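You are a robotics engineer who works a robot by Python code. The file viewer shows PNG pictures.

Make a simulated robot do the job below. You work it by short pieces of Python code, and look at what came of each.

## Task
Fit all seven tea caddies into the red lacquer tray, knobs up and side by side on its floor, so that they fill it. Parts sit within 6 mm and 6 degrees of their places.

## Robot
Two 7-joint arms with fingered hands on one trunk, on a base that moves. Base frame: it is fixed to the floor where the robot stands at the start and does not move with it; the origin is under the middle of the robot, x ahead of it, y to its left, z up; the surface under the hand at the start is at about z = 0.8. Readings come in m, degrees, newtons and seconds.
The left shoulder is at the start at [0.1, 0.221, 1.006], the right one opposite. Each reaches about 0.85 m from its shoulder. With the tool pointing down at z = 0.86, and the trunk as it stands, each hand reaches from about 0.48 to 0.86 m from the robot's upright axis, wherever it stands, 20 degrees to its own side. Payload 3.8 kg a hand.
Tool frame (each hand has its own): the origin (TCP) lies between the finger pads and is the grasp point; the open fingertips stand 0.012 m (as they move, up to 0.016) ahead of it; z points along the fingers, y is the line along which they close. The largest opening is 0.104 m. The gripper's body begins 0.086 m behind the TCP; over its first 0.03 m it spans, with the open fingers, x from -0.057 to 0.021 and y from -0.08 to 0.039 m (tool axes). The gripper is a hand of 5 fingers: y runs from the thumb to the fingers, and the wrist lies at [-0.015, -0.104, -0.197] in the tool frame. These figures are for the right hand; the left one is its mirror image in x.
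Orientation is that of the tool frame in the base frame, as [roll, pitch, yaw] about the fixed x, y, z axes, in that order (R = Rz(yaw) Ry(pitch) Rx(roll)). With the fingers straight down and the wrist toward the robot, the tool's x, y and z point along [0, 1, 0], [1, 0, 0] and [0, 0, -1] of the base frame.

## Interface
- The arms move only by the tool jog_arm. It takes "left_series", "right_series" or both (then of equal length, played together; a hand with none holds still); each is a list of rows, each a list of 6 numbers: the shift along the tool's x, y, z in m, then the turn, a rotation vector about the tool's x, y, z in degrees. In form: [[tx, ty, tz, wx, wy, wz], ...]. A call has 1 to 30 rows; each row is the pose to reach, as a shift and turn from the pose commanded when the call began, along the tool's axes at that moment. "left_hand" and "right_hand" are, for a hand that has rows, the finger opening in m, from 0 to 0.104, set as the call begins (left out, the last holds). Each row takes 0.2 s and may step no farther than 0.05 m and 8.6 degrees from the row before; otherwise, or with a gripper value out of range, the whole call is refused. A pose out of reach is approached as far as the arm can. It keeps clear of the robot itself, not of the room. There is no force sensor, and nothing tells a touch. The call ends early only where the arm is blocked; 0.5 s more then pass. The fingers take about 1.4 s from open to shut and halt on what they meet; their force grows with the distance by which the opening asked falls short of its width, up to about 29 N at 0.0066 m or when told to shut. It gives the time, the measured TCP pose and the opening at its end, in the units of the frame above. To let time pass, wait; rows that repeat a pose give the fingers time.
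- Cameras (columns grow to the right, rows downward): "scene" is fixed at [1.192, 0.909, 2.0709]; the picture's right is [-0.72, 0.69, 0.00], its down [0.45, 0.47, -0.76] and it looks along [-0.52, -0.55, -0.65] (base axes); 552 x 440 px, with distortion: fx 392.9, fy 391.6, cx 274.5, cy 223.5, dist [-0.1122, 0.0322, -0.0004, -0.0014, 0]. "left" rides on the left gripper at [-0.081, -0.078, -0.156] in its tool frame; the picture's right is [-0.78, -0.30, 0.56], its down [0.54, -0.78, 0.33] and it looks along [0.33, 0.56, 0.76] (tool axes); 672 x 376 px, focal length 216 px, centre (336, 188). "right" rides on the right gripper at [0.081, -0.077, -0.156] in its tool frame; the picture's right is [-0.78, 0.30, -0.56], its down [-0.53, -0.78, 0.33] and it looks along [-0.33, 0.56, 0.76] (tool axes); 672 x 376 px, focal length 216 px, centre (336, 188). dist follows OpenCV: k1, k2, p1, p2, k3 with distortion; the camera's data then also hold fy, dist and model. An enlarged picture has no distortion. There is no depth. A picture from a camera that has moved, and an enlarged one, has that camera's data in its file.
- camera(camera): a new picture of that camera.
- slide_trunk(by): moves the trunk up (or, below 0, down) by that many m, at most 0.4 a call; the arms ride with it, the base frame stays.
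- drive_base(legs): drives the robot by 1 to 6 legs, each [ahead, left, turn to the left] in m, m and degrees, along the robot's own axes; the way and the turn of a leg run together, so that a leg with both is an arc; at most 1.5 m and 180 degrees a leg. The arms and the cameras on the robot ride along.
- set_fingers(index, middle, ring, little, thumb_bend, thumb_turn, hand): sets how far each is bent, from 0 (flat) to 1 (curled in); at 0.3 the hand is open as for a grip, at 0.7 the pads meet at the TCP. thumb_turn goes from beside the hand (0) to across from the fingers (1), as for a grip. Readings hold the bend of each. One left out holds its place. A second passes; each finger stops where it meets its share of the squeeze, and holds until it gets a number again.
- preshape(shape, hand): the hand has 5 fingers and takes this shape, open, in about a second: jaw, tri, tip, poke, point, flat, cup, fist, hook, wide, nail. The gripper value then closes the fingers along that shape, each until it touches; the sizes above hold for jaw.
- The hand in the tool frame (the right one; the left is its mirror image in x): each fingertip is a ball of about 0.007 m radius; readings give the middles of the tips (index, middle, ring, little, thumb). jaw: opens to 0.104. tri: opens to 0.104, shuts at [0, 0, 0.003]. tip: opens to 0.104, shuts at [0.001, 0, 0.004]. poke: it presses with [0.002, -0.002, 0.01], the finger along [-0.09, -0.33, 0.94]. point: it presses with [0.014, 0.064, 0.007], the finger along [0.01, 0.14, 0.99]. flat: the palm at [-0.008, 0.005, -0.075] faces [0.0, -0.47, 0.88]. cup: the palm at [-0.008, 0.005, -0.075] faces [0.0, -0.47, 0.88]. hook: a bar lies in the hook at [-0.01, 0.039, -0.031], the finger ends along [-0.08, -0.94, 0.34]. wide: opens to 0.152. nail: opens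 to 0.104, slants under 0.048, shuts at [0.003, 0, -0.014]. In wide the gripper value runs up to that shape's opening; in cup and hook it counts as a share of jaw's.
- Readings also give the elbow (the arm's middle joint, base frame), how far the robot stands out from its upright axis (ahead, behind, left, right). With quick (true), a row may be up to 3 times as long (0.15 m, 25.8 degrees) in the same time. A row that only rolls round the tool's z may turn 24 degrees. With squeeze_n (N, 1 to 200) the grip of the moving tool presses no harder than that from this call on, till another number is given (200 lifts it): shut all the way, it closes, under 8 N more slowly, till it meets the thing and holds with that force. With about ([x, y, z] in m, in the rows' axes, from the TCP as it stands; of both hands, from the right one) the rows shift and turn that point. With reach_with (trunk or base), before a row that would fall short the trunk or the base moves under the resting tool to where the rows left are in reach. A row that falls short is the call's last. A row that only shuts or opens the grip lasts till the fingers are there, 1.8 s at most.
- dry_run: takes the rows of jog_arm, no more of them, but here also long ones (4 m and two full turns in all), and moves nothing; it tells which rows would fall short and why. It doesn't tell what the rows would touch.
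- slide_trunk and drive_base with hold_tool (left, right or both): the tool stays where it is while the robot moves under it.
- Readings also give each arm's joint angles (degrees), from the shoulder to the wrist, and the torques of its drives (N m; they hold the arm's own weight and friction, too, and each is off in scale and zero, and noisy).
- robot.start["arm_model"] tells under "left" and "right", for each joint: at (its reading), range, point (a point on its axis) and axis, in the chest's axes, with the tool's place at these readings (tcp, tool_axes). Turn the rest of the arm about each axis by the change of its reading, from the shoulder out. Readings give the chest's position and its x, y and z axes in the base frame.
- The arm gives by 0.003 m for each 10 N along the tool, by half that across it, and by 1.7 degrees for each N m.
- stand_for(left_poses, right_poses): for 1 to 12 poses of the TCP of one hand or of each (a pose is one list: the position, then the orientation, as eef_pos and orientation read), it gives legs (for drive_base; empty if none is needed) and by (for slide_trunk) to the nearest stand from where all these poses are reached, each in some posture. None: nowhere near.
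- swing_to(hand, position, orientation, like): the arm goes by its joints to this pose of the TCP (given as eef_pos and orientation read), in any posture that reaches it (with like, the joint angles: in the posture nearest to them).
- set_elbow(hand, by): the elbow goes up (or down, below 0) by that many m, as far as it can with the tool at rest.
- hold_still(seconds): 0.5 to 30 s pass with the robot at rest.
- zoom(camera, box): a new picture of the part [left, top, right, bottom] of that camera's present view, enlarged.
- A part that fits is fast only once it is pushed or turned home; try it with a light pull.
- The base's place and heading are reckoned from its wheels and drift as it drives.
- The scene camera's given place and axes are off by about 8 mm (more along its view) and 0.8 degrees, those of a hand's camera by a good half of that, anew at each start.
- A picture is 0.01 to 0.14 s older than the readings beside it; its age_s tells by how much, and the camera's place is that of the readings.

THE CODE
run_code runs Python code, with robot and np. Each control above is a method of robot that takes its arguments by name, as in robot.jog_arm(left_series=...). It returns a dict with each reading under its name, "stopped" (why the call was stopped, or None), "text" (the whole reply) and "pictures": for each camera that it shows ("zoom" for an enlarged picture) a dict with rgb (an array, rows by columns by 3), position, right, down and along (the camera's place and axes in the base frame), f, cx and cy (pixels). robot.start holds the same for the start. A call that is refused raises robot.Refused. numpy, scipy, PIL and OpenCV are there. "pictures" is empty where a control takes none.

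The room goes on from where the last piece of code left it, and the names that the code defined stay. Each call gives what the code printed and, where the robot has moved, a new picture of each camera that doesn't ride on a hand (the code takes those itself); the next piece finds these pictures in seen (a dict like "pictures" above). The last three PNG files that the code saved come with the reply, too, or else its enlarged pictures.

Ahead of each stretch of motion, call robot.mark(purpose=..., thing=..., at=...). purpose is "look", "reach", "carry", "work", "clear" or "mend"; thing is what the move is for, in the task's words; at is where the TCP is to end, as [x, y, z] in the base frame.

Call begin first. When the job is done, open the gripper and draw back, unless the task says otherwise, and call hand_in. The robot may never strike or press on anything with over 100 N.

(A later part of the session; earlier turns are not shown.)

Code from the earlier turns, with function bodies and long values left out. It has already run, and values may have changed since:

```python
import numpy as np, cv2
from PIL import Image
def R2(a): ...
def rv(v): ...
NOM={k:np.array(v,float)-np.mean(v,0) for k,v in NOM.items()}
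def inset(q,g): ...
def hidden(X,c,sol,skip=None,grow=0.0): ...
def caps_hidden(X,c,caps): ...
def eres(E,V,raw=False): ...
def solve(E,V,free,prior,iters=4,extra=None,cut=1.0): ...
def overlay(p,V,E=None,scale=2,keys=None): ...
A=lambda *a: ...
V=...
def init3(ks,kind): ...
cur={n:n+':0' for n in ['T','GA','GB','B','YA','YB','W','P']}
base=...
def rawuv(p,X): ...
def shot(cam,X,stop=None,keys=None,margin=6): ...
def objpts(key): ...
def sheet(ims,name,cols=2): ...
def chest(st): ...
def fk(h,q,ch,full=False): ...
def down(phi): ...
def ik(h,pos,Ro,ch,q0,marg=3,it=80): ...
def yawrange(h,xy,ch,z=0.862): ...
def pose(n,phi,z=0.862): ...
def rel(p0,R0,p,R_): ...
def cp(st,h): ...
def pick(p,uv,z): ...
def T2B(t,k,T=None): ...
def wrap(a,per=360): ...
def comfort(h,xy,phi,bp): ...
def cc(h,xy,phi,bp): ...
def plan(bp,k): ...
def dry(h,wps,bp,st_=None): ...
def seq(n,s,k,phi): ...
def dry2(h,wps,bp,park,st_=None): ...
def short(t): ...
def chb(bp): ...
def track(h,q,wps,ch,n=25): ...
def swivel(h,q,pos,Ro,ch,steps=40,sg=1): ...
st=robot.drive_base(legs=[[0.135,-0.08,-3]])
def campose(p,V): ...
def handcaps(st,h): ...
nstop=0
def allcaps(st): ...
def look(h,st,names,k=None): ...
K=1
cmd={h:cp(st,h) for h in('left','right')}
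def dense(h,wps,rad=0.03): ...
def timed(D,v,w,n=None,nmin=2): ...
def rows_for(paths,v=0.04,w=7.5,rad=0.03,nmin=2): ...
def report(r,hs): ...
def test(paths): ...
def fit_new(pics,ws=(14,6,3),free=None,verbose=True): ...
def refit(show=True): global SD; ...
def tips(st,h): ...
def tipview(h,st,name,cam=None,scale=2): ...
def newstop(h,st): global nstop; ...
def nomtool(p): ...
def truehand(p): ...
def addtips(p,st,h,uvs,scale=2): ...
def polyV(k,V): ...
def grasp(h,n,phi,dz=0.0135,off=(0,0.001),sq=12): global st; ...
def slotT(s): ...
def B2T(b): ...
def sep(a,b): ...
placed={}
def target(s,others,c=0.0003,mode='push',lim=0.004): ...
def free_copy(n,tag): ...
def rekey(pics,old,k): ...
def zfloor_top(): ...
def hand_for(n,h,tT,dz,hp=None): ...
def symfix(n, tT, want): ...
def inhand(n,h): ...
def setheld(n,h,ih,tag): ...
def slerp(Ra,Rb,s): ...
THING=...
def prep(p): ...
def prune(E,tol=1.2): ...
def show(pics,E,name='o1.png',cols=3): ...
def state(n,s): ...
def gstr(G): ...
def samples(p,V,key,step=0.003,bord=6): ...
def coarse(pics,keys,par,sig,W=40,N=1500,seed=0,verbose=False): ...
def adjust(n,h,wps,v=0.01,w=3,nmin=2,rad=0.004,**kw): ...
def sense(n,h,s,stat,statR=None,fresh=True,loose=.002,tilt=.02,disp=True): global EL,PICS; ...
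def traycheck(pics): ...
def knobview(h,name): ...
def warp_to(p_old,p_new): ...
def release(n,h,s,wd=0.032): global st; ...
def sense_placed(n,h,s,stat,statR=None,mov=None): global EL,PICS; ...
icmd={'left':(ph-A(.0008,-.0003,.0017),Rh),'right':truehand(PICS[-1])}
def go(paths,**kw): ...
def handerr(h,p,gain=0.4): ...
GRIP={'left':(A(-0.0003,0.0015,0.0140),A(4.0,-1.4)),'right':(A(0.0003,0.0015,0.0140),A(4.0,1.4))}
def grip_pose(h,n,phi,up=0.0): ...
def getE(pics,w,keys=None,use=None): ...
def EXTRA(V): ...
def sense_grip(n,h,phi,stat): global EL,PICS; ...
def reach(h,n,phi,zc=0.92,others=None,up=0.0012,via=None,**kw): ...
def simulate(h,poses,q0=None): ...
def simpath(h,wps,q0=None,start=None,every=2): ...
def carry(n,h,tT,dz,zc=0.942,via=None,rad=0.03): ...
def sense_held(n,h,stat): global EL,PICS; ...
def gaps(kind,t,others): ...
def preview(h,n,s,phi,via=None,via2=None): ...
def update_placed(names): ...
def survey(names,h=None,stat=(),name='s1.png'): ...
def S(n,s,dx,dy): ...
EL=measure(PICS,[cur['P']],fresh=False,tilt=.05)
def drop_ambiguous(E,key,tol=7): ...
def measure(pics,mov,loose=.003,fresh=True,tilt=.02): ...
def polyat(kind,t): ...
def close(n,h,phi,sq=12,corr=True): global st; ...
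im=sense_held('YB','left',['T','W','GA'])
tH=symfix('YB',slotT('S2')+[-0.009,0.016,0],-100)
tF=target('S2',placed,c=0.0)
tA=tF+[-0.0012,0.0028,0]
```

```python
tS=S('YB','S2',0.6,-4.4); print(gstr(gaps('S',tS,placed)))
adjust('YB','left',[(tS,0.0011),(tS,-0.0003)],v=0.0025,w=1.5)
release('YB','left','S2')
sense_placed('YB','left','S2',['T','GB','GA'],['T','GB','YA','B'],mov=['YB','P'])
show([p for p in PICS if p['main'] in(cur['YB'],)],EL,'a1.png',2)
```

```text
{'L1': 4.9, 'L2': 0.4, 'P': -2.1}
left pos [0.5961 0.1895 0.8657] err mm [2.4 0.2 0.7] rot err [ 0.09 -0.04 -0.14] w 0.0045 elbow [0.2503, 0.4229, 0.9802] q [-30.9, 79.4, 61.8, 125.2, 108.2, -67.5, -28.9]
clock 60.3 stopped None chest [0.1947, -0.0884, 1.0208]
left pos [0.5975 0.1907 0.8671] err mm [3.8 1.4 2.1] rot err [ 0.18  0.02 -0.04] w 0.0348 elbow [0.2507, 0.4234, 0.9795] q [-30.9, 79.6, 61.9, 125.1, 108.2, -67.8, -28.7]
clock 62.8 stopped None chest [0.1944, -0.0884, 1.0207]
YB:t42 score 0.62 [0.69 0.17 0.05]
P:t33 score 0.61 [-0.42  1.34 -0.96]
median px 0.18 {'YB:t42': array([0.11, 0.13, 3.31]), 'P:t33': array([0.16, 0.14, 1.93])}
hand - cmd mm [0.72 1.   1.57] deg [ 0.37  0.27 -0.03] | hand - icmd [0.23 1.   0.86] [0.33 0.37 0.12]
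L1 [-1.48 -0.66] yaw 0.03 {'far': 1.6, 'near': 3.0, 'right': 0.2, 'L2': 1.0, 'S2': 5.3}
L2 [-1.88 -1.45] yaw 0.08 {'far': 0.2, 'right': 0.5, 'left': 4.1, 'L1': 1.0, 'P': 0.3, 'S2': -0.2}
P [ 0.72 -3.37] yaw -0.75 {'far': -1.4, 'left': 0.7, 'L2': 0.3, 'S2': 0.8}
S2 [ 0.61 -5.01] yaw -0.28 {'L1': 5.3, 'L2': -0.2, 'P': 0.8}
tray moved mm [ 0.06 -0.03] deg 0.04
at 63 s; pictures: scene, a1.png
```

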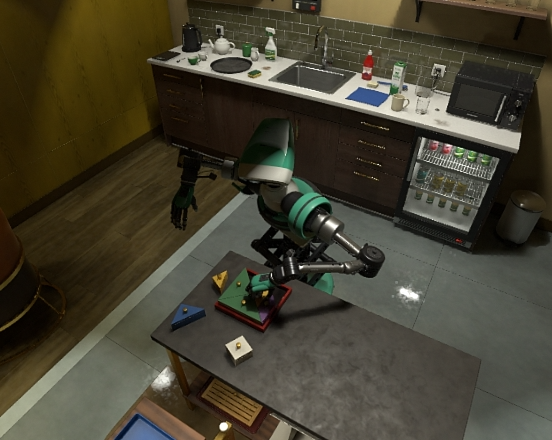

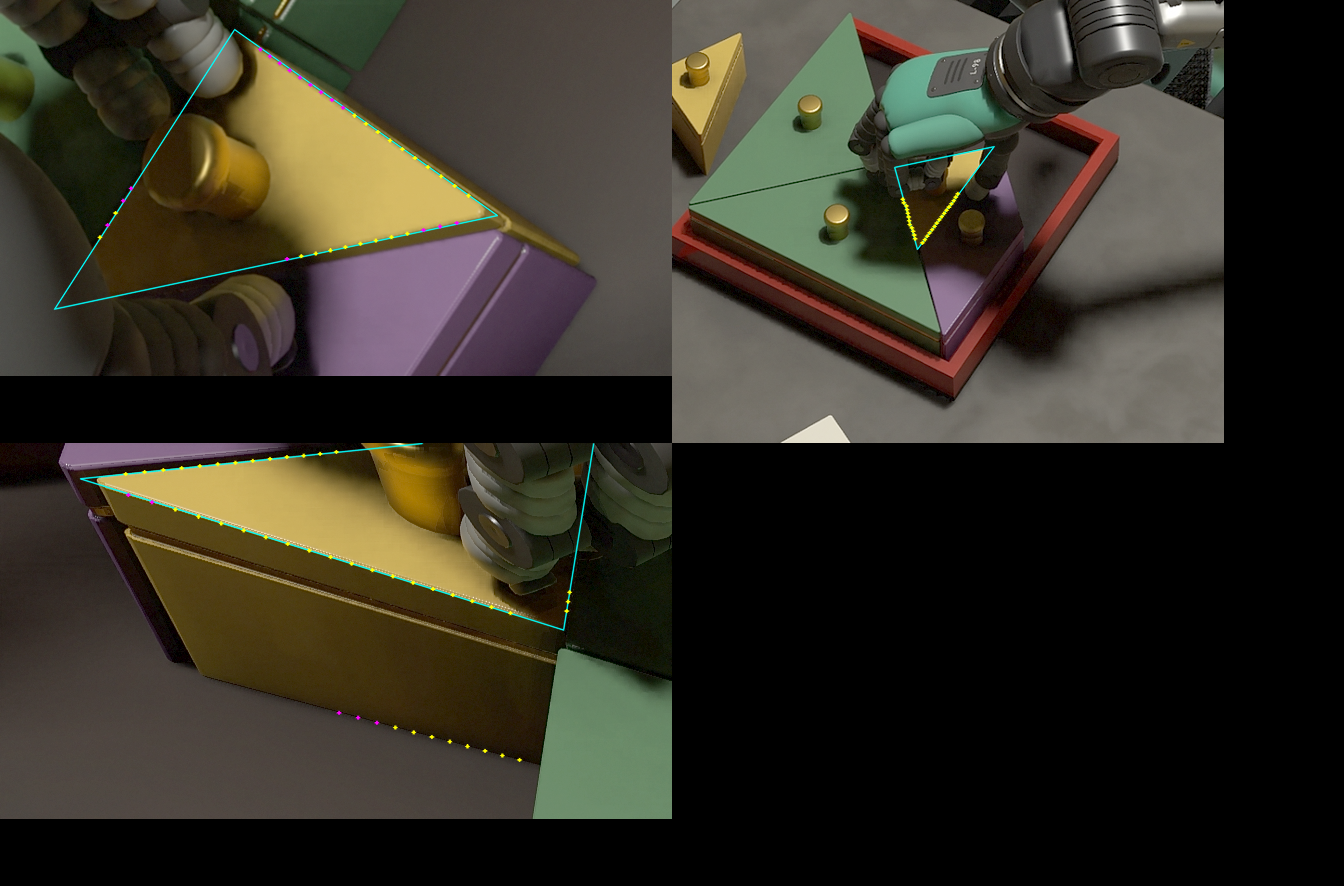

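```python
GRIP['right']=(A(0.0003,0.0015,0.0140),A(3.8,2.0)); GRIP['left']=(A(-0.0003,0.0015,0.0140),A(4.0,-2.0))
pR=[p for p in PICS if p['cam']=='right'][0]; cmd['right']=truehand(pR); print(cmd['right'][0],icmd['right'][0]); icmd['right']=cmd['right']
preview('left','W','Q',-25); preview('left','W','Q',-40)
a=V['YA:0'][:2]; t=T2B(slotT('S1'),K)
for phi in(-35,-20):
    wR=[(np.r_[a,.92],phi),(np.r_[a,.858],phi),(np.r_[a,.942],phi),(np.r_[t[:2],.942],phi+72),(np.r_[t[:2],.866],phi+72),(np.r_[t[:2],.93],phi+72),((0.56,-0.15,.98),45)]
    wL=[(cmd['left'][0]+[0,0,.055],-50),(np.r_[V['W:0'][:2],.92],-30),(np.r_[V['W:0'][:2],.858],-30)]
    print(phi,test({'right':wR,'left':wL})); simpath('right',wR,every=5)
```

```text
[ 0.6197 -0.2113  1.0188] [ 0.6199 -0.2117  1.0182]
W -25 > -44 every row is in reach
[-28.  89.  65. 113. 111. -71. -23.] [0.285 0.421 1.014] edge dist 0.042 0.0
[-34. 106.  62.  88. 110. -63. -18.] [0.351 0.398 1.062] edge dist -0.015 0.0
[-42. 111.  59.  80. 111. -53. -18.] [0.377 0.387 1.058] edge dist -0.037 0.0
 carry
[-36. 113.  61.  77. 112. -61. -17.] [0.378 0.382 1.076] edge dist -0.037 0.0
[-26.  98.  63. 106. 105. -69.  -7.] [0.316 0.412 1.046] edge dist 0.015 0.0
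[-21.  86.  67. 130. 105. -76.   2.] [0.273 0.422 1.006] edge dist 0.052 0.0
[-27.  77.  61. 141.  95. -69.   1.] [0.241 0.421 0.97 ] edge dist 0.083 0.0
W -40 > -59 every row is in reach
[-28.  90.  65. 112. 113. -71. -28.] [0.288 0.42  1.017] edge dist 0.039 0.0
[-36. 109.  62.  82. 120. -66. -35.] [0.363 0.392 1.067] edge dist -0.024 0.0
[-46. 114.  60.  71. 125. -59. -41.] [0.393 0.378 1.059] edge dist -0.049 0.0
 carry
[-40. 116.  62.  68. 124. -66. -39.] [0.395 0.372 1.078] edge dist -0.049 0.0
[-28. 100.  63.  99. 116. -71. -27.] [0.326 0.408 1.053] edge dist 0.006 0.0
[-23.  88.  66. 125. 114. -76. -17.] [0.281 0.421 1.014] edge dist 0.045 0.0
[-29.  80.  61. 135. 106. -69. -18.] [0.252 0.422 0.98 ] edge dist 0.073 0.0
-35 every row is in reach
[ 124.   26.  -78.  111. -107.   99.  -97.] [ 0.477 -0.428  1.089] edge dist 0.103 0.0
[ 119.   -4.  -90.   86. -112.  109.  -64.] [ 0.506 -0.278  1.064] edge dist 0.032 0.0
[ 125.   -0.  -82.   96. -110.  103.  -84.] [ 0.5   -0.296  1.095] edge dist 0.043 0.0
[ 121.    3.  -78.  106. -109.   85. -111.] [ 0.505 -0.315  1.077] edge dist 0.044 0.0
[ 118.   18.  -74.  118. -104.   83. -122.] [ 0.496 -0.392  1.064] edge dist 0.074 0.0
[ 113.   48.  -62.  127.  -88.   82. -147.] [ 0.421 -0.523  1.038] edge dist 0.185 0.0
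-20 every row is in reach
[ 123.   22.  -79.  109. -109.   97.  -98.] [ 0.485 -0.411  1.086] edge dist 0.091 0.0
[ 123.    1.  -85.   91. -111.  105.  -79.] [ 0.503 -0.303  1.085] edge dist 0.042 0.0
[ 122.    6.  -80.  102. -110.   91. -102.] [ 0.503 -0.326  1.084] edge dist 0.049 0.0
[ 116.    7.  -76.  107. -105.   76. -133.] [ 0.508 -0.334  1.057] edge dist 0.046 0.0
[ 115.   22.  -72.  118. -100.   79. -134.] [ 0.492 -0.411  1.053] edge dist 0.083 0.0
[ 113.   48.  -62.  127.  -88.   82. -147.] [ 0.42  -0.523  1.039] edge dist 0.185 0.0
at 63 s; pictures: scene
```

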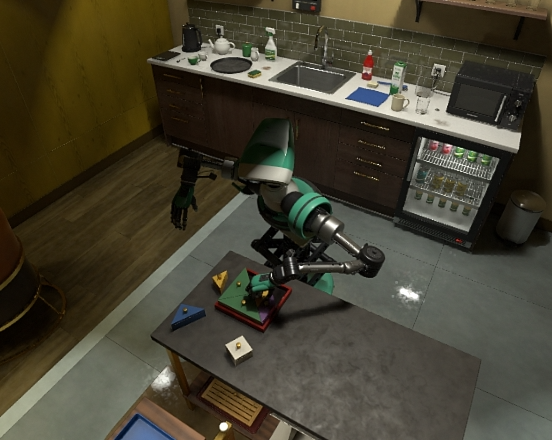

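```python
cmd['left']=icmd['left']; p0,R0=cmd['left']; p1,R1=grip_pose('left','W',-42,0.0005)
wL=[(np.r_[p0[:2],.92],R0),(np.r_[p1[:2],.92],R1),(p1,R1)]
robot.mark(purpose='reach',thing=THING['YA'],at=[0.648,0.0,0.858])
r=robot.preshape(shape='tri',hand='right')
if reach('right','YA',-25,up=0.003,others={'left':wL},right_hand=0.036,left_hand=0.036):
    sense_grip('YA','right',-25,['T','GB','B']); PR=PICS; ER=EL
    ptr2=tipview('right',st,'a1.png'); print(st['right_fingertips'])
```

```text
right pos [0.6473 0.0002 0.8588] err mm [ 1.  -0.7 -1.9] rot err [ 0.22  0.23 -0.14] w 0.0363 elbow [0.5017, -0.2835, 1.0833] q [123.4, -2.7, -96.4, 91.2, -111.2, 101.0, -67.9]
left pos [0.7933 0.2964 0.8585] err mm [ 2.6 -0.4  0.3] rot err [-0.04 -0.5   0.12] w 0.0364 elbow [0.3819, 0.3873, 1.0534] q [-45.8, 110.7, 61.3, 74.7, 125.9, -54.9, -45.3]
clock 66.4 stopped None chest [0.1946, -0.0876, 1.0239]
median px 0.17 {}
hand - cmd mm [-0.23  0.86 -1.94] deg [ 0.46  0.24 -0.05] | hand - icmd [-0.23  0.86 -1.94] [ 0.46  0.24 -0.05]
to go (tool axes) mm [-0.7  0.5  1.1] [-0.41 -0.31 -0.05]
[649.8549 126.2673]
[775.8092 205.4699]
[559.5017 626.227 ]
[[0.0087, 0.0247, 0.0044], [-0.0086, 0.0252, 0.0044], [-0.0241, -0.0059, -0.0552], [-0.0373, -0.0083, -0.0628], [0.0004, -0.0261, 0.0029]]
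at 66 s; pictures: scene, g45.png, a1.png
```

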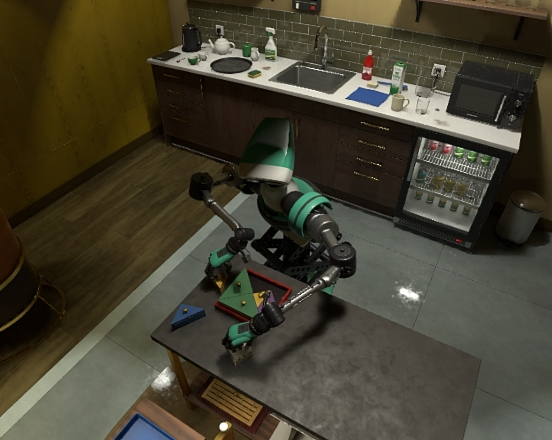

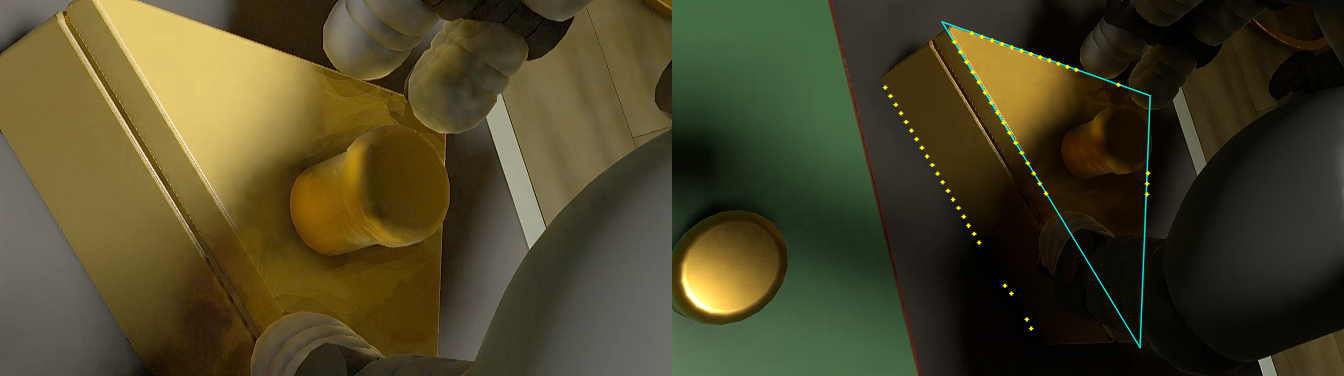

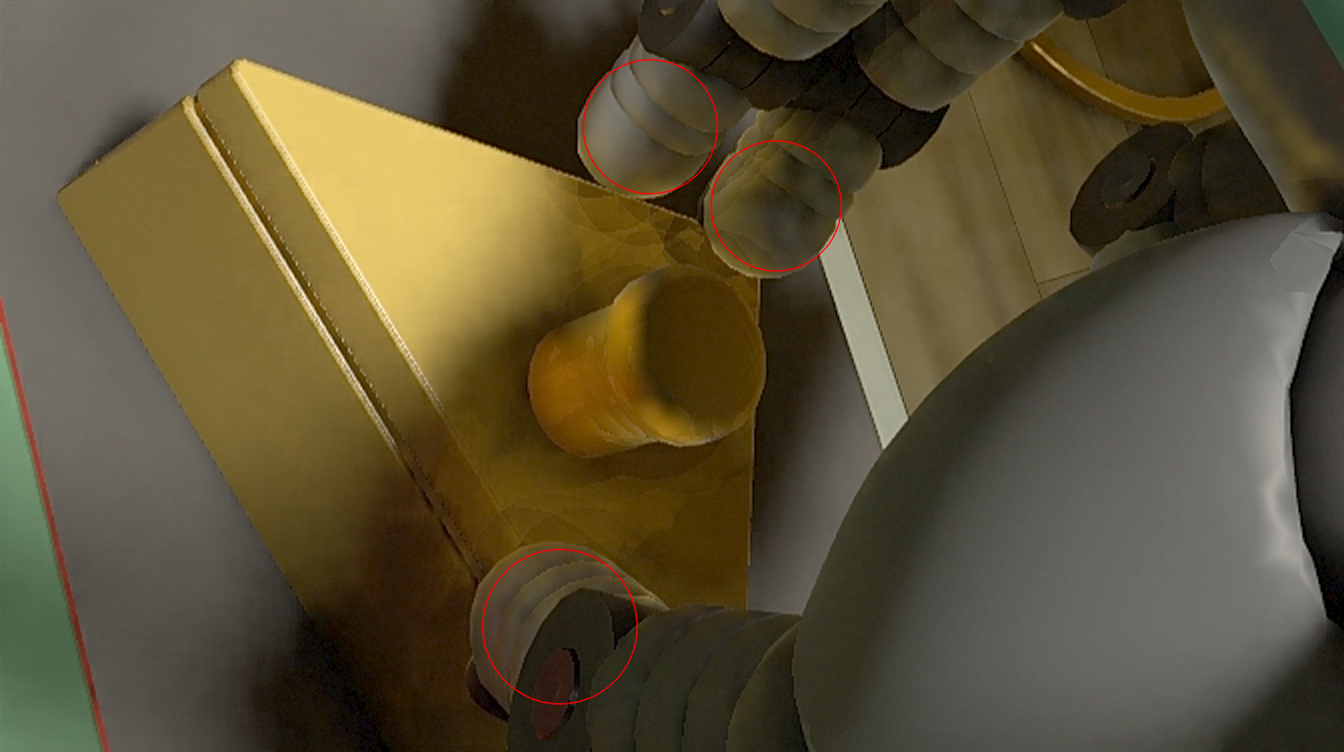

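```python
close('YA','right',-25)
im=sense_held('YA','right',['T','GB','B'])
tH=symfix('YA',slotT('S1')+[0.016,-0.007,0],72); print(gstr(gaps('S',tH,placed)))
if 0.002<st['right_gripper_width']<0.012 and carry('YA','right',tH,0.020):
    sense('YA','right','S1',['T','GB','GA','P','YB'],None,loose=.002,tilt=.04,disp=False)
    sheet([im,knobview('right','')[0]],'a0.png'); show([p for p in PICS if p['main'] in(cur['YA'],cur['T'])],EL,'a1.png',2)
```

```text
right pos [0.6473 0.0002 0.8588] err mm [ 1.2 -1.6  0.1] rot err [-0.24 -0.01 -0.1 ] w 0.0054 elbow [0.5017, -0.2835, 1.0833] q [123.4, -2.7, -96.4, 91.2, -111.2, 101.0, -67.9]
clock 68.5 stopped None chest [0.1947, -0.0875, 1.0238]
width 0.0054 [[0.0084, 0.0053, 0.0043], [-0.0082, 0.0061, 0.0039], [-0.0246, -0.0079, -0.0601], [-0.0363, -0.0079, -0.0664], [0.0014, -0.0135, 0.0019]] [0.7, 0.7, 0.98, 0.99, 0.65, 1.0]
YA:g45 score 0.60 [-1.69  0.68  0.54 -1.58  0.05  1.63]
median px 0.17 {'YA:g45': array([0.21, 0.29, 0.43, 6.73, 6.74, 6.91])}
hand - cmd mm [-0.04 -0.1   0.37] deg [-0.15  0.05  0.02] | hand - icmd [-0.18  0.41 -0.8 ] [ 0.12  0.19 -0.01]
in hand [-0.0006 -0.0006  0.0151] tilt in tool [3.92 1.94] pose [0.6458 0.0006 0.844  1.3338 0.0053 0.0075] was [ 0.6484 -0.0003  1.3918]
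{'near': 8.7, 'L1': 8.7}
right pos [0.5369 0.0988 0.8871] err mm [ 1.4 -1.   0.1] rot err [-0.35  0.09 -0.1 ] w 0.005 elbow [0.5062, -0.3207, 1.0721] q [120.6, 5.0, -87.4, 109.7, -112.2, 67.0, -121.4]
clock 72.4 stopped None chest [0.1946, -0.0875, 1.024]
YA:h46 score 0.73 [-0.15 -0.72 -0.24  0.16 -0.16  0.2 ]
median px 0.18 {'YA:h46': array([ 0.28,  0.28,  0.31,  6.35, 10.22,  7.95])}
top shift mm [14.85 -6.03] yaw 0.16 {'near': 7.6, 'L1': 8.5}
bottom shift mm [14.34 -5.87] yaw 0.16 {'near': 7.5, 'L1': 8.2}
height over floor 19.8 mm tilt [-0.68  0.02]
hand - cmd mm [-0.58 -1.19 -0.88] deg [-0.04  0.23 -0.11] | hand - icmd [-0.58 -1.19 -0.88] [-0.04  0.23 -0.11]
in hand [-0.0008 -0.0007  0.0144] tilt in tool [4.27 1.36] bottom corners over floor [19.6 19.3 20.4]
at 72 s; pictures: scene, a0.png, a1.png
```

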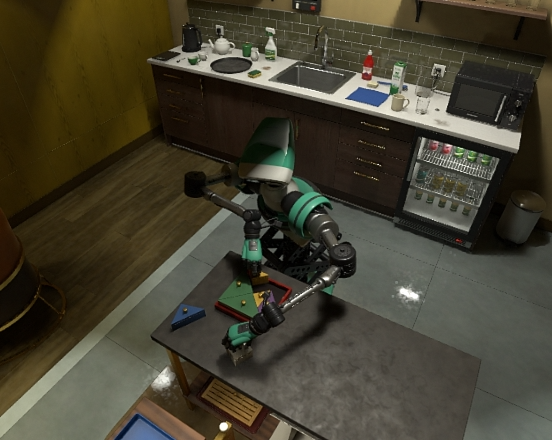

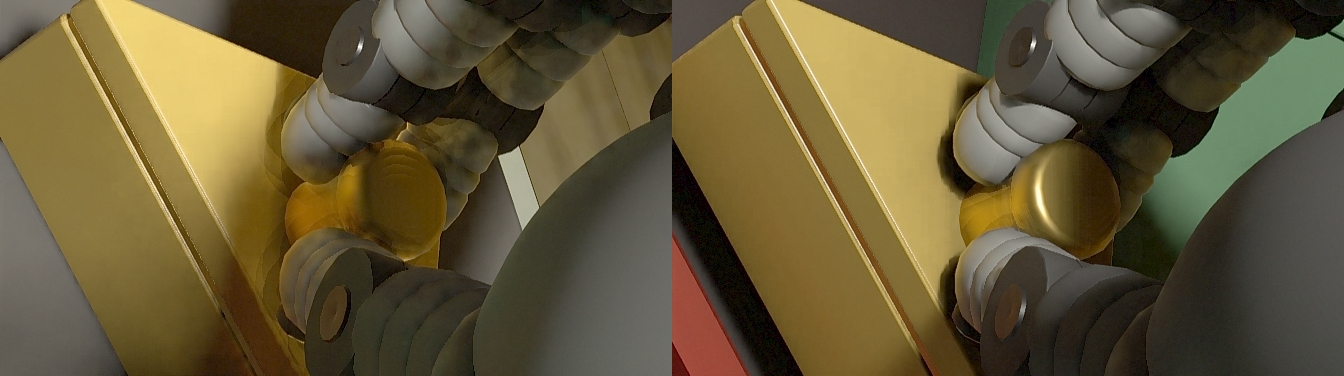

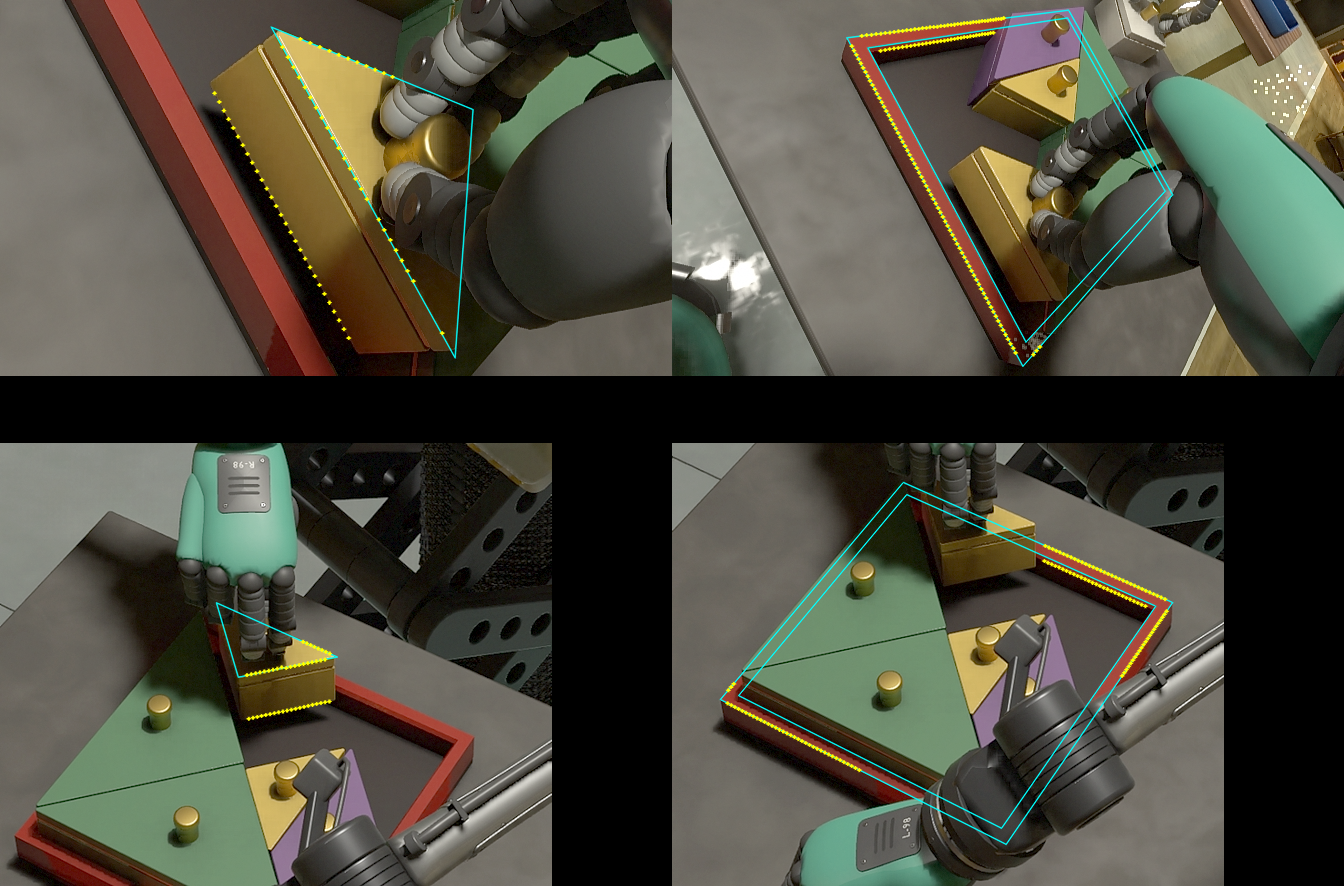

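```python
tS=S('YA','S1',-2.3,1.2); print(gstr(gaps('S',tS,placed)))
if adjust('YA','right',[(S('YA','S1',8,-3),0.005),(tS,0.0018),(tS,-0.0002)],v=0.006,rad=0.002):
    sense('YA','right','S1',['T','GB','GA','P','YB'],None,loose=.0012,disp=False); traycheck(PICS)
    show([p for p in PICS if p['main']==cur['YA']],EL,'a1.png',2)
```

```text
{'near': 0.5, 'right': 0.0, 'L1': 1.6}
right pos [0.5339 0.0796 0.8677] err mm [ 1.  -0.3  1.5] rot err [-0.07 -0.12 -0.  ] w 0.0053 elbow [0.5073, -0.342, 1.0645] q [118.8, 9.2, -89.4, 114.7, -115.4, 65.3, -119.5]
clock 74.0 stopped None chest [0.1946, -0.0876, 1.024]
YA:h47 score 0.76 [ 0.5  -0.29  1.81  0.08 -0.08  0.2 ]
median px 0.18 {'YA:h47': array([ 0.29,  0.27,  0.31,  7.7 ,  9.82, 10.22])}
top shift mm [-2.63  0.94] yaw 0.14 {'near': 0.7, 'right': -0.4, 'L1': 1.1}
bottom shift mm [-2.65  1.11] yaw 0.14 {'near': 0.5, 'right': -0.4, 'L1': 1.2}
height over floor 1.8 mm tilt [-0.09  0.2 ]
hand - cmd mm [ 0.33 -0.24  1.96] deg [0.11 0.05 0.11] | hand - icmd [-0.09 -0.96  1.44] [0.09 0.19 0.05]
in hand [-0.0008 -0.0007  0.0144] tilt in tool [4.52 1.35] bottom corners over floor [1.7 1.9 1.9]
tray moved mm [0.03 0.02] deg 0.03
at 74 s; pictures: scene, a1.png
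```

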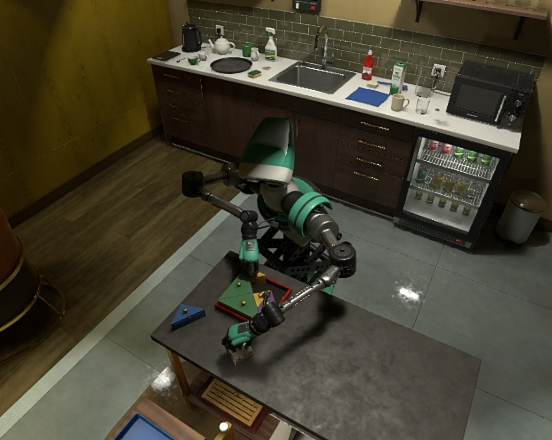

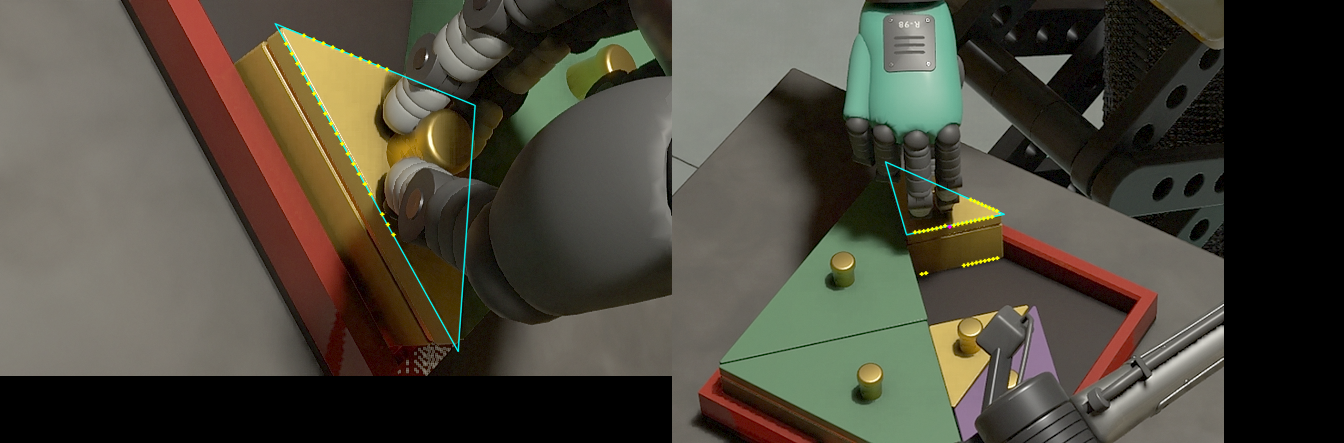

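```python
tS=S('YA','S1',-2.5,1.0)
adjust('YA','right',[(tS,-0.0006)],v=0.002)
release('YA','right','S1')
sense_placed('YA','right','S1',['T','GB','GA','P','YB'],None)
sense_grip('W','left',-42,['T','GA','B'])
parkR2=(A(0.53,-0.15,1.01),48)
print(test({'right':[(cmd['right'][0]+[0,0,.06],47),parkR2,parkR2,parkR2],'left':[cmd['left'],cmd['left']]+seq('W','Q',1,-42)[0][2:]+seq('B','M',1,-10)[0]}))
```

```text
right pos [0.5346 0.081  0.8667] err mm [1.5 1.2 1. ] rot err [-0.2  -0.03  0.03] w 0.0053 elbow [0.507, -0.3413, 1.0622] q [118.7, 9.0, -89.6, 114.7, -115.7, 65.3, -119.2]
clock 74.6 stopped None chest [0.1946, -0.0876, 1.0241]
right pos [0.5344 0.0805 0.8646] err mm [ 1.3  0.7 -1.1] rot err [-0.27  0.03  0.03] w 0.0319 elbow [0.5078, -0.3432, 1.0644] q [118.6, 9.0, -89.7, 114.6, -115.8, 65.2, -119.3]
clock 76.3 stopped None chest [0.1946, -0.0876, 1.024]
YA:t48 score 0.73 [-0.14  0.26  0.02]
median px 0.23 {'YA:t48': array([0.28, 0.26, 7.56])}
hand - cmd mm [ 0.07  0.77 -1.24] deg [-0.18  0.27  0.15] | hand - icmd [ 0.01  0.2  -0.38] [-0.12  0.39  0.18]
L1 [-1.48 -0.66] yaw 0.03 {'far': 1.6, 'near': 3.0, 'right': 0.2, 'L2': 1.0, 'S2': 5.3, 'S1': 1.7}
L2 [-1.88 -1.45] yaw 0.08 {'far': 0.2, 'right': 0.5, 'left': 4.1, 'L1': 1.0, 'P': 0.3, 'S2': -0.2}
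P [ 0.72 -3.37] yaw -0.75 {'far': -1.4, 'left': 0.7, 'L2': 0.3, 'S2': 0.8}
S2 [ 0.61 -5.01] yaw -0.28 {'L1': 5.3, 'L2': -0.2, 'P': 0.8}
S1 [-2.04  1.11] yaw 0.02 {'near': 0.6, 'right': 0.3, 'L1': 1.7}
tray moved mm [0.04 0.01] deg 0.03
median px 0.28 {}
hand - cmd mm [ 1.56 -0.13  1.13] deg [ 0.03 -0.5   0.14] | hand - icmd [ 1.56 -0.13  1.13] [ 0.03 -0.5   0.14]
to go (tool axes) mm [-1.  -1.4  1.5] [ 0.35 -0.37  0.12]
every row is in reach
at 76 s; pictures: scene, g50.png
```

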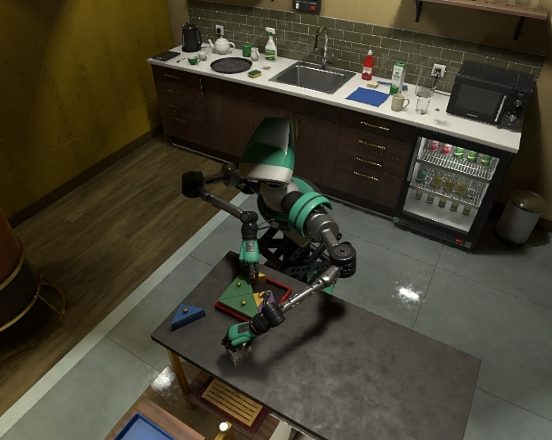

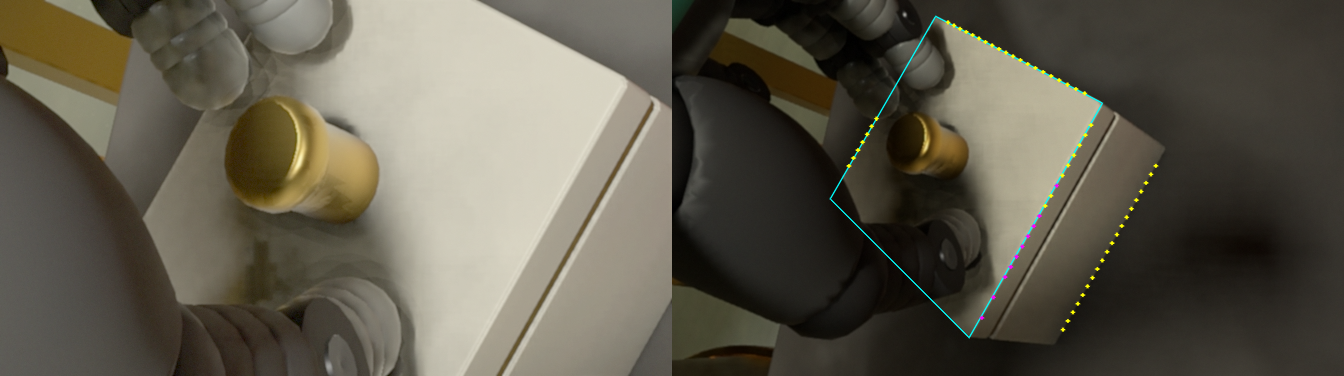

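```python
cmd['right']=icmd['right']
p1,R1=grip_pose('left','W',-42,-0.0004)
ser,T=rows_for({'right':[(cmd['right'][0]+[0,0,.065],cmd['right'][1]),parkR2]})
row=[float(x) for x in rel(*cmd['left'],p1,R1)]; ser['left_series']=[row]*len(ser['right_series']); print(len(ser['right_series']),robot.dry_run(**ser)['text'][:40])
robot.mark(purpose='clear',thing=THING['YA'],at=[float(x) for x in parkR2[0]])
st=robot.jog_arm(**ser,left_hand=0.0,squeeze_n=12)
cmd['right']=icmd['right']=T['right'][-1]; h='left'
icmd[h]=(icmd[h][0]+icmd[h][1]@np.array(row[:3]),icmd[h][1]@rv(np.radians(row[3:]))); cmd[h]=(p1,R1); report(st,['left','right']); print(st['left_fingertips'])
free_copy('W',f'g{nstop}')
im=sense_held('W','left',['T','GA','B'])
ps,E=survey(['GA','GB','P','YB','YA'],'right',['B'])
Image.fromarray(base['right']['rgb']).save('r1.png'); Image.fromarray(im).save('a0.png')
```

```text
10 every row is in reach
left fingertips at
left pos [0.7922 0.2971 0.8574] err mm [1.5 0.3 0.1] rot err [0.06 0.22 0.04] w 0.0087 elbow [0.3818, 0.3844, 1.0541] q [-45.9, 110.9, 61.0, 74.4, 126.0, -55.3, -45.2]
right pos [ 0.5295 -0.1481  1.0114] err mm [-0.5  1.9  1.4] rot err [-0.13 -0.29 -0.2 ] w 0.031 elbow [0.404, -0.5303, 1.0765] q [123.3, 50.8, -65.7, 127.9, -78.9, 79.7, -147.9]
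clock 78.8 stopped None chest [0.1945, -0.0875, 1.0241]
[[-0.0093, 0.0156, 0.0039], [0.0102, 0.0096, 0.003], [0.0252, -0.0069, -0.0588], [0.0349, -0.0083, -0.0649], [0.0006, -0.0055, 0.0016]]
W:g50 score 0.52 [ 1.46 -3.21  0.34 -0.4  -0.64 -0.69]
median px 0.22 {'W:g50': array([0.15, 0.15, 0.4 , 4.75, 6.95, 5.  ])}
hand - cmd mm [-0.37  0.74 -0.37] deg [0.03 0.17 0.18] | hand - icmd [0.58 0.67 0.3 ] [ 0.04 -0.13  0.26]
in hand [-0.0014  0.0061  0.0139] tilt in tool [ 3.88 -1.88] pose [ 0.7949  0.2921  0.8434 -0.1892  0.0006 -0.0001] was [ 0.7926  0.2953 -0.1711]
GA:t22 score 0.83 [-0.34  0.7   0.02]
GB:t13 score 0.89 [ 0.17  0.12 -0.01]
P:t33 score 0.80 [-0.01  0.44 -0.15]
YB:t42 score 0.74 [0.04 0.51 0.03]
YA:t48 score 0.88 [0.   0.36 0.17]
median px 0.15 {'GA:t22': array([0.12, 0.17, 2.52]), 'GB:t13': array([0.16, 0.13, 1.9 ]), 'P:t33': array([0.18, 0.2 , 1.91]), 'YB:t42': array([0.15, 0.12, 3.74]), 'YA:t48': array([0.12, 0.17, 3.72])}
L1 [-1.45 -0.7 ] yaw 0.04 {'far': 1.6, 'near': 3.0, 'right': 0.2, 'L2': 1.1, 'S2': 5.5, 'S1': 1.6}
L2 [-1.37 -1.22] yaw 0.21 {'far': 0.1, 'right': 1.1, 'left': 3.5, 'L1': 1.1, 'P': -0.5, 'S2': -0.5}
P [ 0.85 -3.35] yaw -0.91 {'far': -1.4, 'left': 0.5, 'L2': -0.5, 'S2': 0.5}
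S2 [ 0.85 -5.  ] yaw -0.08 {'L1': 5.5, 'L2': -0.5, 'P': 0.5}
S1 [-1.8   0.97] yaw 0.30 {'near': 0.5, 'right': 0.4, 'L1': 1.6}
tray moved mm [0.03 0.02] deg 0.04
at 79 s; pictures: scene, s1.png, r1.png, a0.png
```

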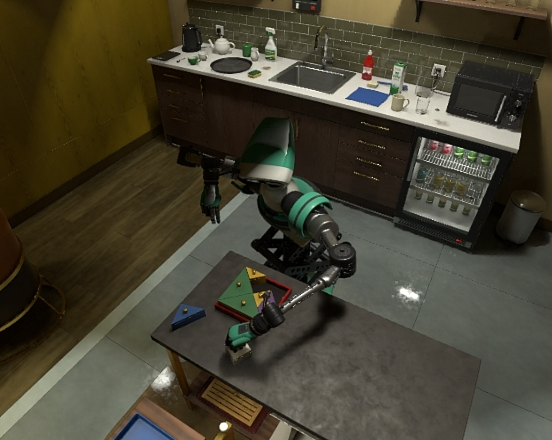

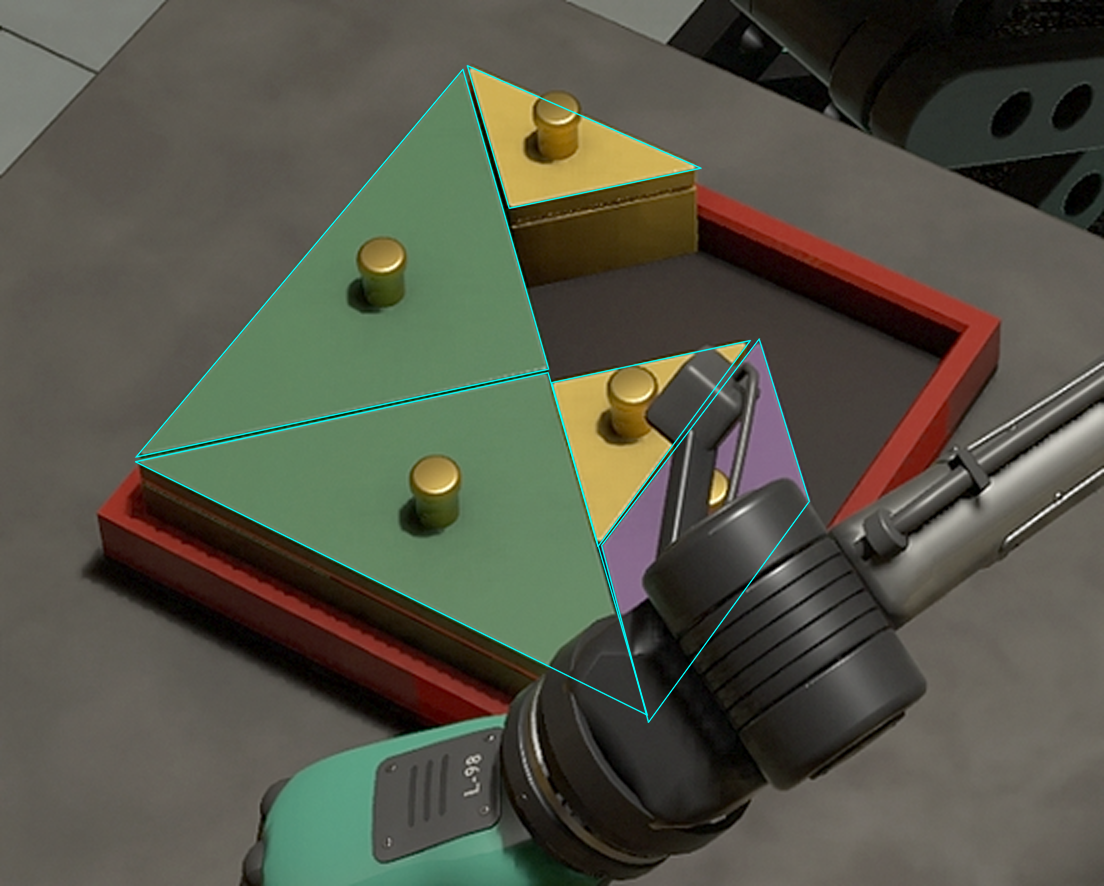

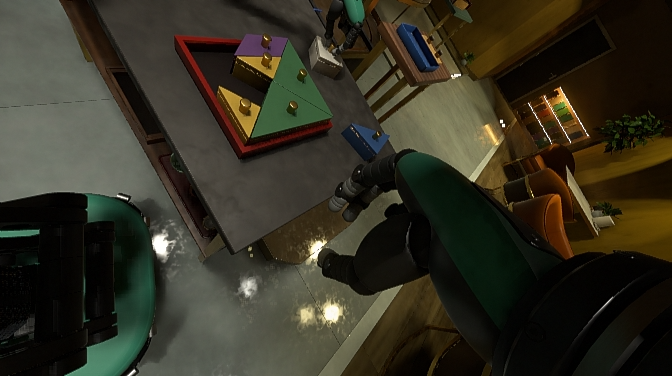

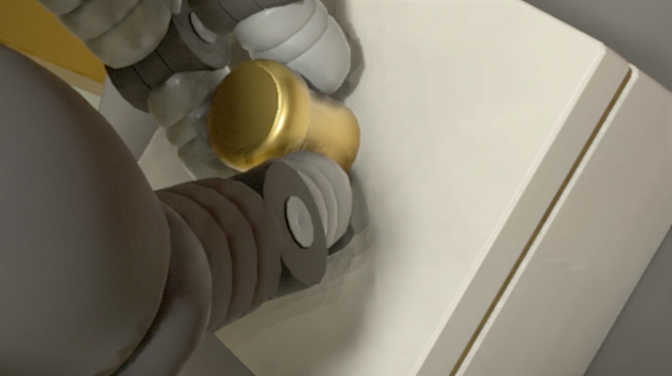

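```python
tH=symfix('W',slotT('Q')+[0.0028,0.0012,0],-19); print(gstr(gaps('Q',tH,placed)))
if carry('W','left',tH,0.055,zc=0.947):
    sense('W','left','Q',['T','GB','GA','YA','YB','P'],['T','GB','YA','B'],loose=.003,tilt=.04,disp=False)
    print(st['left_fingertips'])
    sheet([im,knobview('left','')[0]],'a0.png'); show([p for p in PICS if p['main']==cur['W']],EL,'a1.png',2)
```

```text
{'near': 0.7, 'L1': 5.1, 'L2': 5.6, 'P': 3.8, 'S2': 3.8, 'S1': 3.8}
left pos [0.5474 0.1476 0.9214] err mm [-0.  -0.6  1. ] rot err [-0.23 -0.05 -0.1 ] w 0.0052 elbow [0.2441, 0.4212, 0.9736] q [-26.9, 77.8, 70.7, 134.6, 113.6, -74.0, -19.7]
clock 82.1 stopped None chest [0.1968, -0.0878, 1.0186]
W:h52 score 0.69 [-0.61 -0.18 -0.31 -1.58  0.13  0.19]
median px 0.17 {'W:h52': array([0.12, 0.15, 0.19, 3.56, 5.77, 6.3 ])}
top shift mm [2.94 2.95] yaw -3.57 {'near': -0.9, 'L1': 4.3, 'L2': 4.9, 'P': 2.9, 'S2': 3.2, 'S1': 0.6}
bottom shift mm [3.61 2.81] yaw -3.57 {'near': -0.8, 'L1': 4.7, 'L2': 5.2, 'P': 2.4, 'S2': 2.7, 'S1': 1.1}
height over floor 54.4 mm tilt [0.86 0.07]
hand - cmd mm [-2.08  0.25 -0.87] deg [-0.33  0.16 -0.07] | hand - icmd [-2.08  0.25 -0.87] [-0.33  0.16 -0.07]
in hand [-0.0013  0.0068  0.0136] tilt in tool [ 4.86 -1.19] bottom corners over floor [54.3 53.7 54.5 55.2]
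[[-0.0093, 0.0156, 0.0039], [0.0083, 0.0067, 0.0028], [0.0252, -0.0046, -0.065], [0.037, -0.0049, -0.0693], [0.0002, -0.0044, 0.0019]]
at 82 s; pictures: scene, a0.png, a1.png
```

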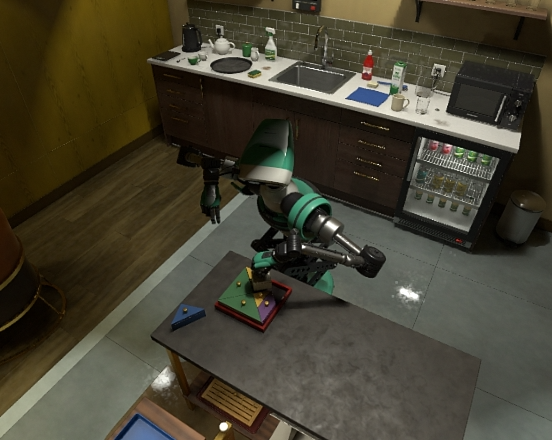

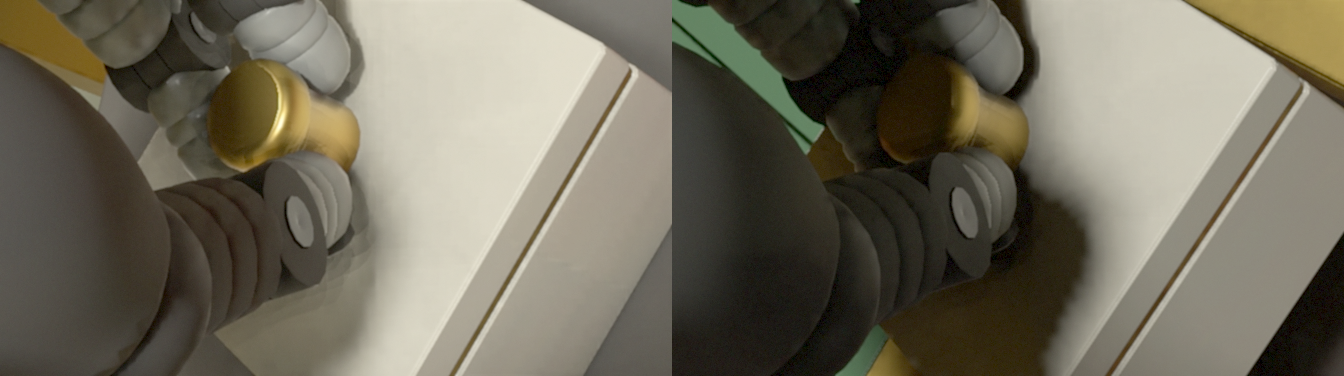

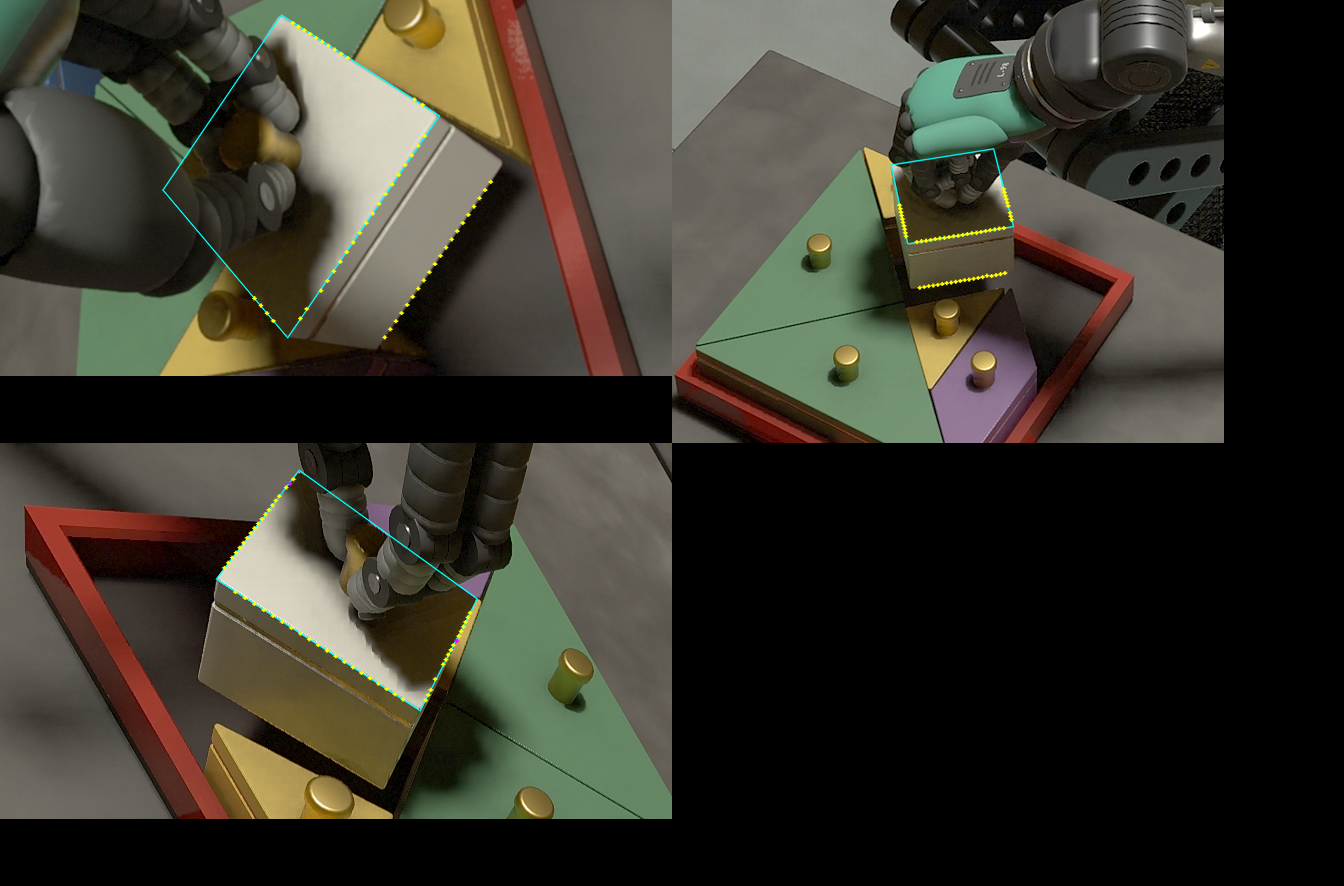

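```python
for d in((2.0,0.2),(0.2,-1.0),(-1.2,-1.9)): print(gstr(gaps('Q',S('W','Q',*d),placed)))
if adjust('W','left',[(S('W','Q',2.0,0.2),0.050),(S('W','Q',2.0,0.2),0.040),(S('W','Q',0.5,-0.8),0.022),(S('W','Q',0.2,-1.0),0.003)],v=0.009,w=2):
    sense('W','left','Q',['T','GB','GA','YA','YB','P'],['T','GB','YA','B'],loose=.0015,disp=False); traycheck(PICS); print(st['left_fingertips'])
    show([p for p in PICS if p['main']==cur['W']],EL,'a1.png',2)
```

```text
{'near': 1.7, 'L1': 3.8, 'L2': 4.4, 'P': 3.6, 'S2': 3.6, 'S1': 3.9}
{'near': 2.9, 'L1': 1.7, 'L2': 2.2, 'P': 4.0, 'S2': 4.1, 'S1': 3.5}
{'near': 3.8, 'L1': 0.1, 'L2': 0.6, 'P': 4.4, 'S2': 4.4, 'S1': 3.1}
left pos [0.5522 0.148  0.8686] err mm [2.8 1.  0.6] rot err [ 0.19  0.   -0.33] w 0.0046 elbow [0.2286, 0.42, 0.9573] q [-30.7, 73.4, 64.2, 137.8, 105.2, -67.3, -19.8]
clock 84.3 stopped None chest [0.1965, -0.0877, 1.0187]
W:h54 score 0.74 [ 0.88  0.45 -0.13 -0.67 -1.48  0.41]
median px 0.17 {'W:h54': array([0.11, 0.13, 0.16, 3.42, 4.84, 5.44])}
top shift mm [ 0.62 -2.62] yaw -1.50 {'near': 4.5, 'L1': 0.0, 'L2': 0.5, 'P': 2.4, 'S2': 1.8, 'S1': 4.0}
bottom shift mm [-0.12 -2.24] yaw -1.50 {'near': 4.2, 'L1': -0.3, 'L2': 0.2, 'P': 3.1, 'S2': 2.6, 'S1': 3.2}
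height over floor 2.7 mm tilt [-1.05  0.2 ]
hand - cmd mm [ 1.24  0.75 -0.01] deg [ 0.11 -0.03 -0.3 ] | hand - icmd [-0.1   0.72 -0.53] [-0.09  0.07 -0.35]
in hand [-0.0011  0.0068  0.0139] tilt in tool [ 4.02 -2.03] bottom corners over floor [3.1 3.6 2.3 1.9]
tray moved mm [ 0.03 -0.03] deg 0.04
[[-0.0093, 0.0156, 0.0039], [0.0083, 0.0067, 0.0028], [0.0252, -0.0046, -0.065], [0.037, -0.0049, -0.0693], [0.0015, -0.0047, 0.0023]]
at 84 s; pictures: scene, a1.png
```

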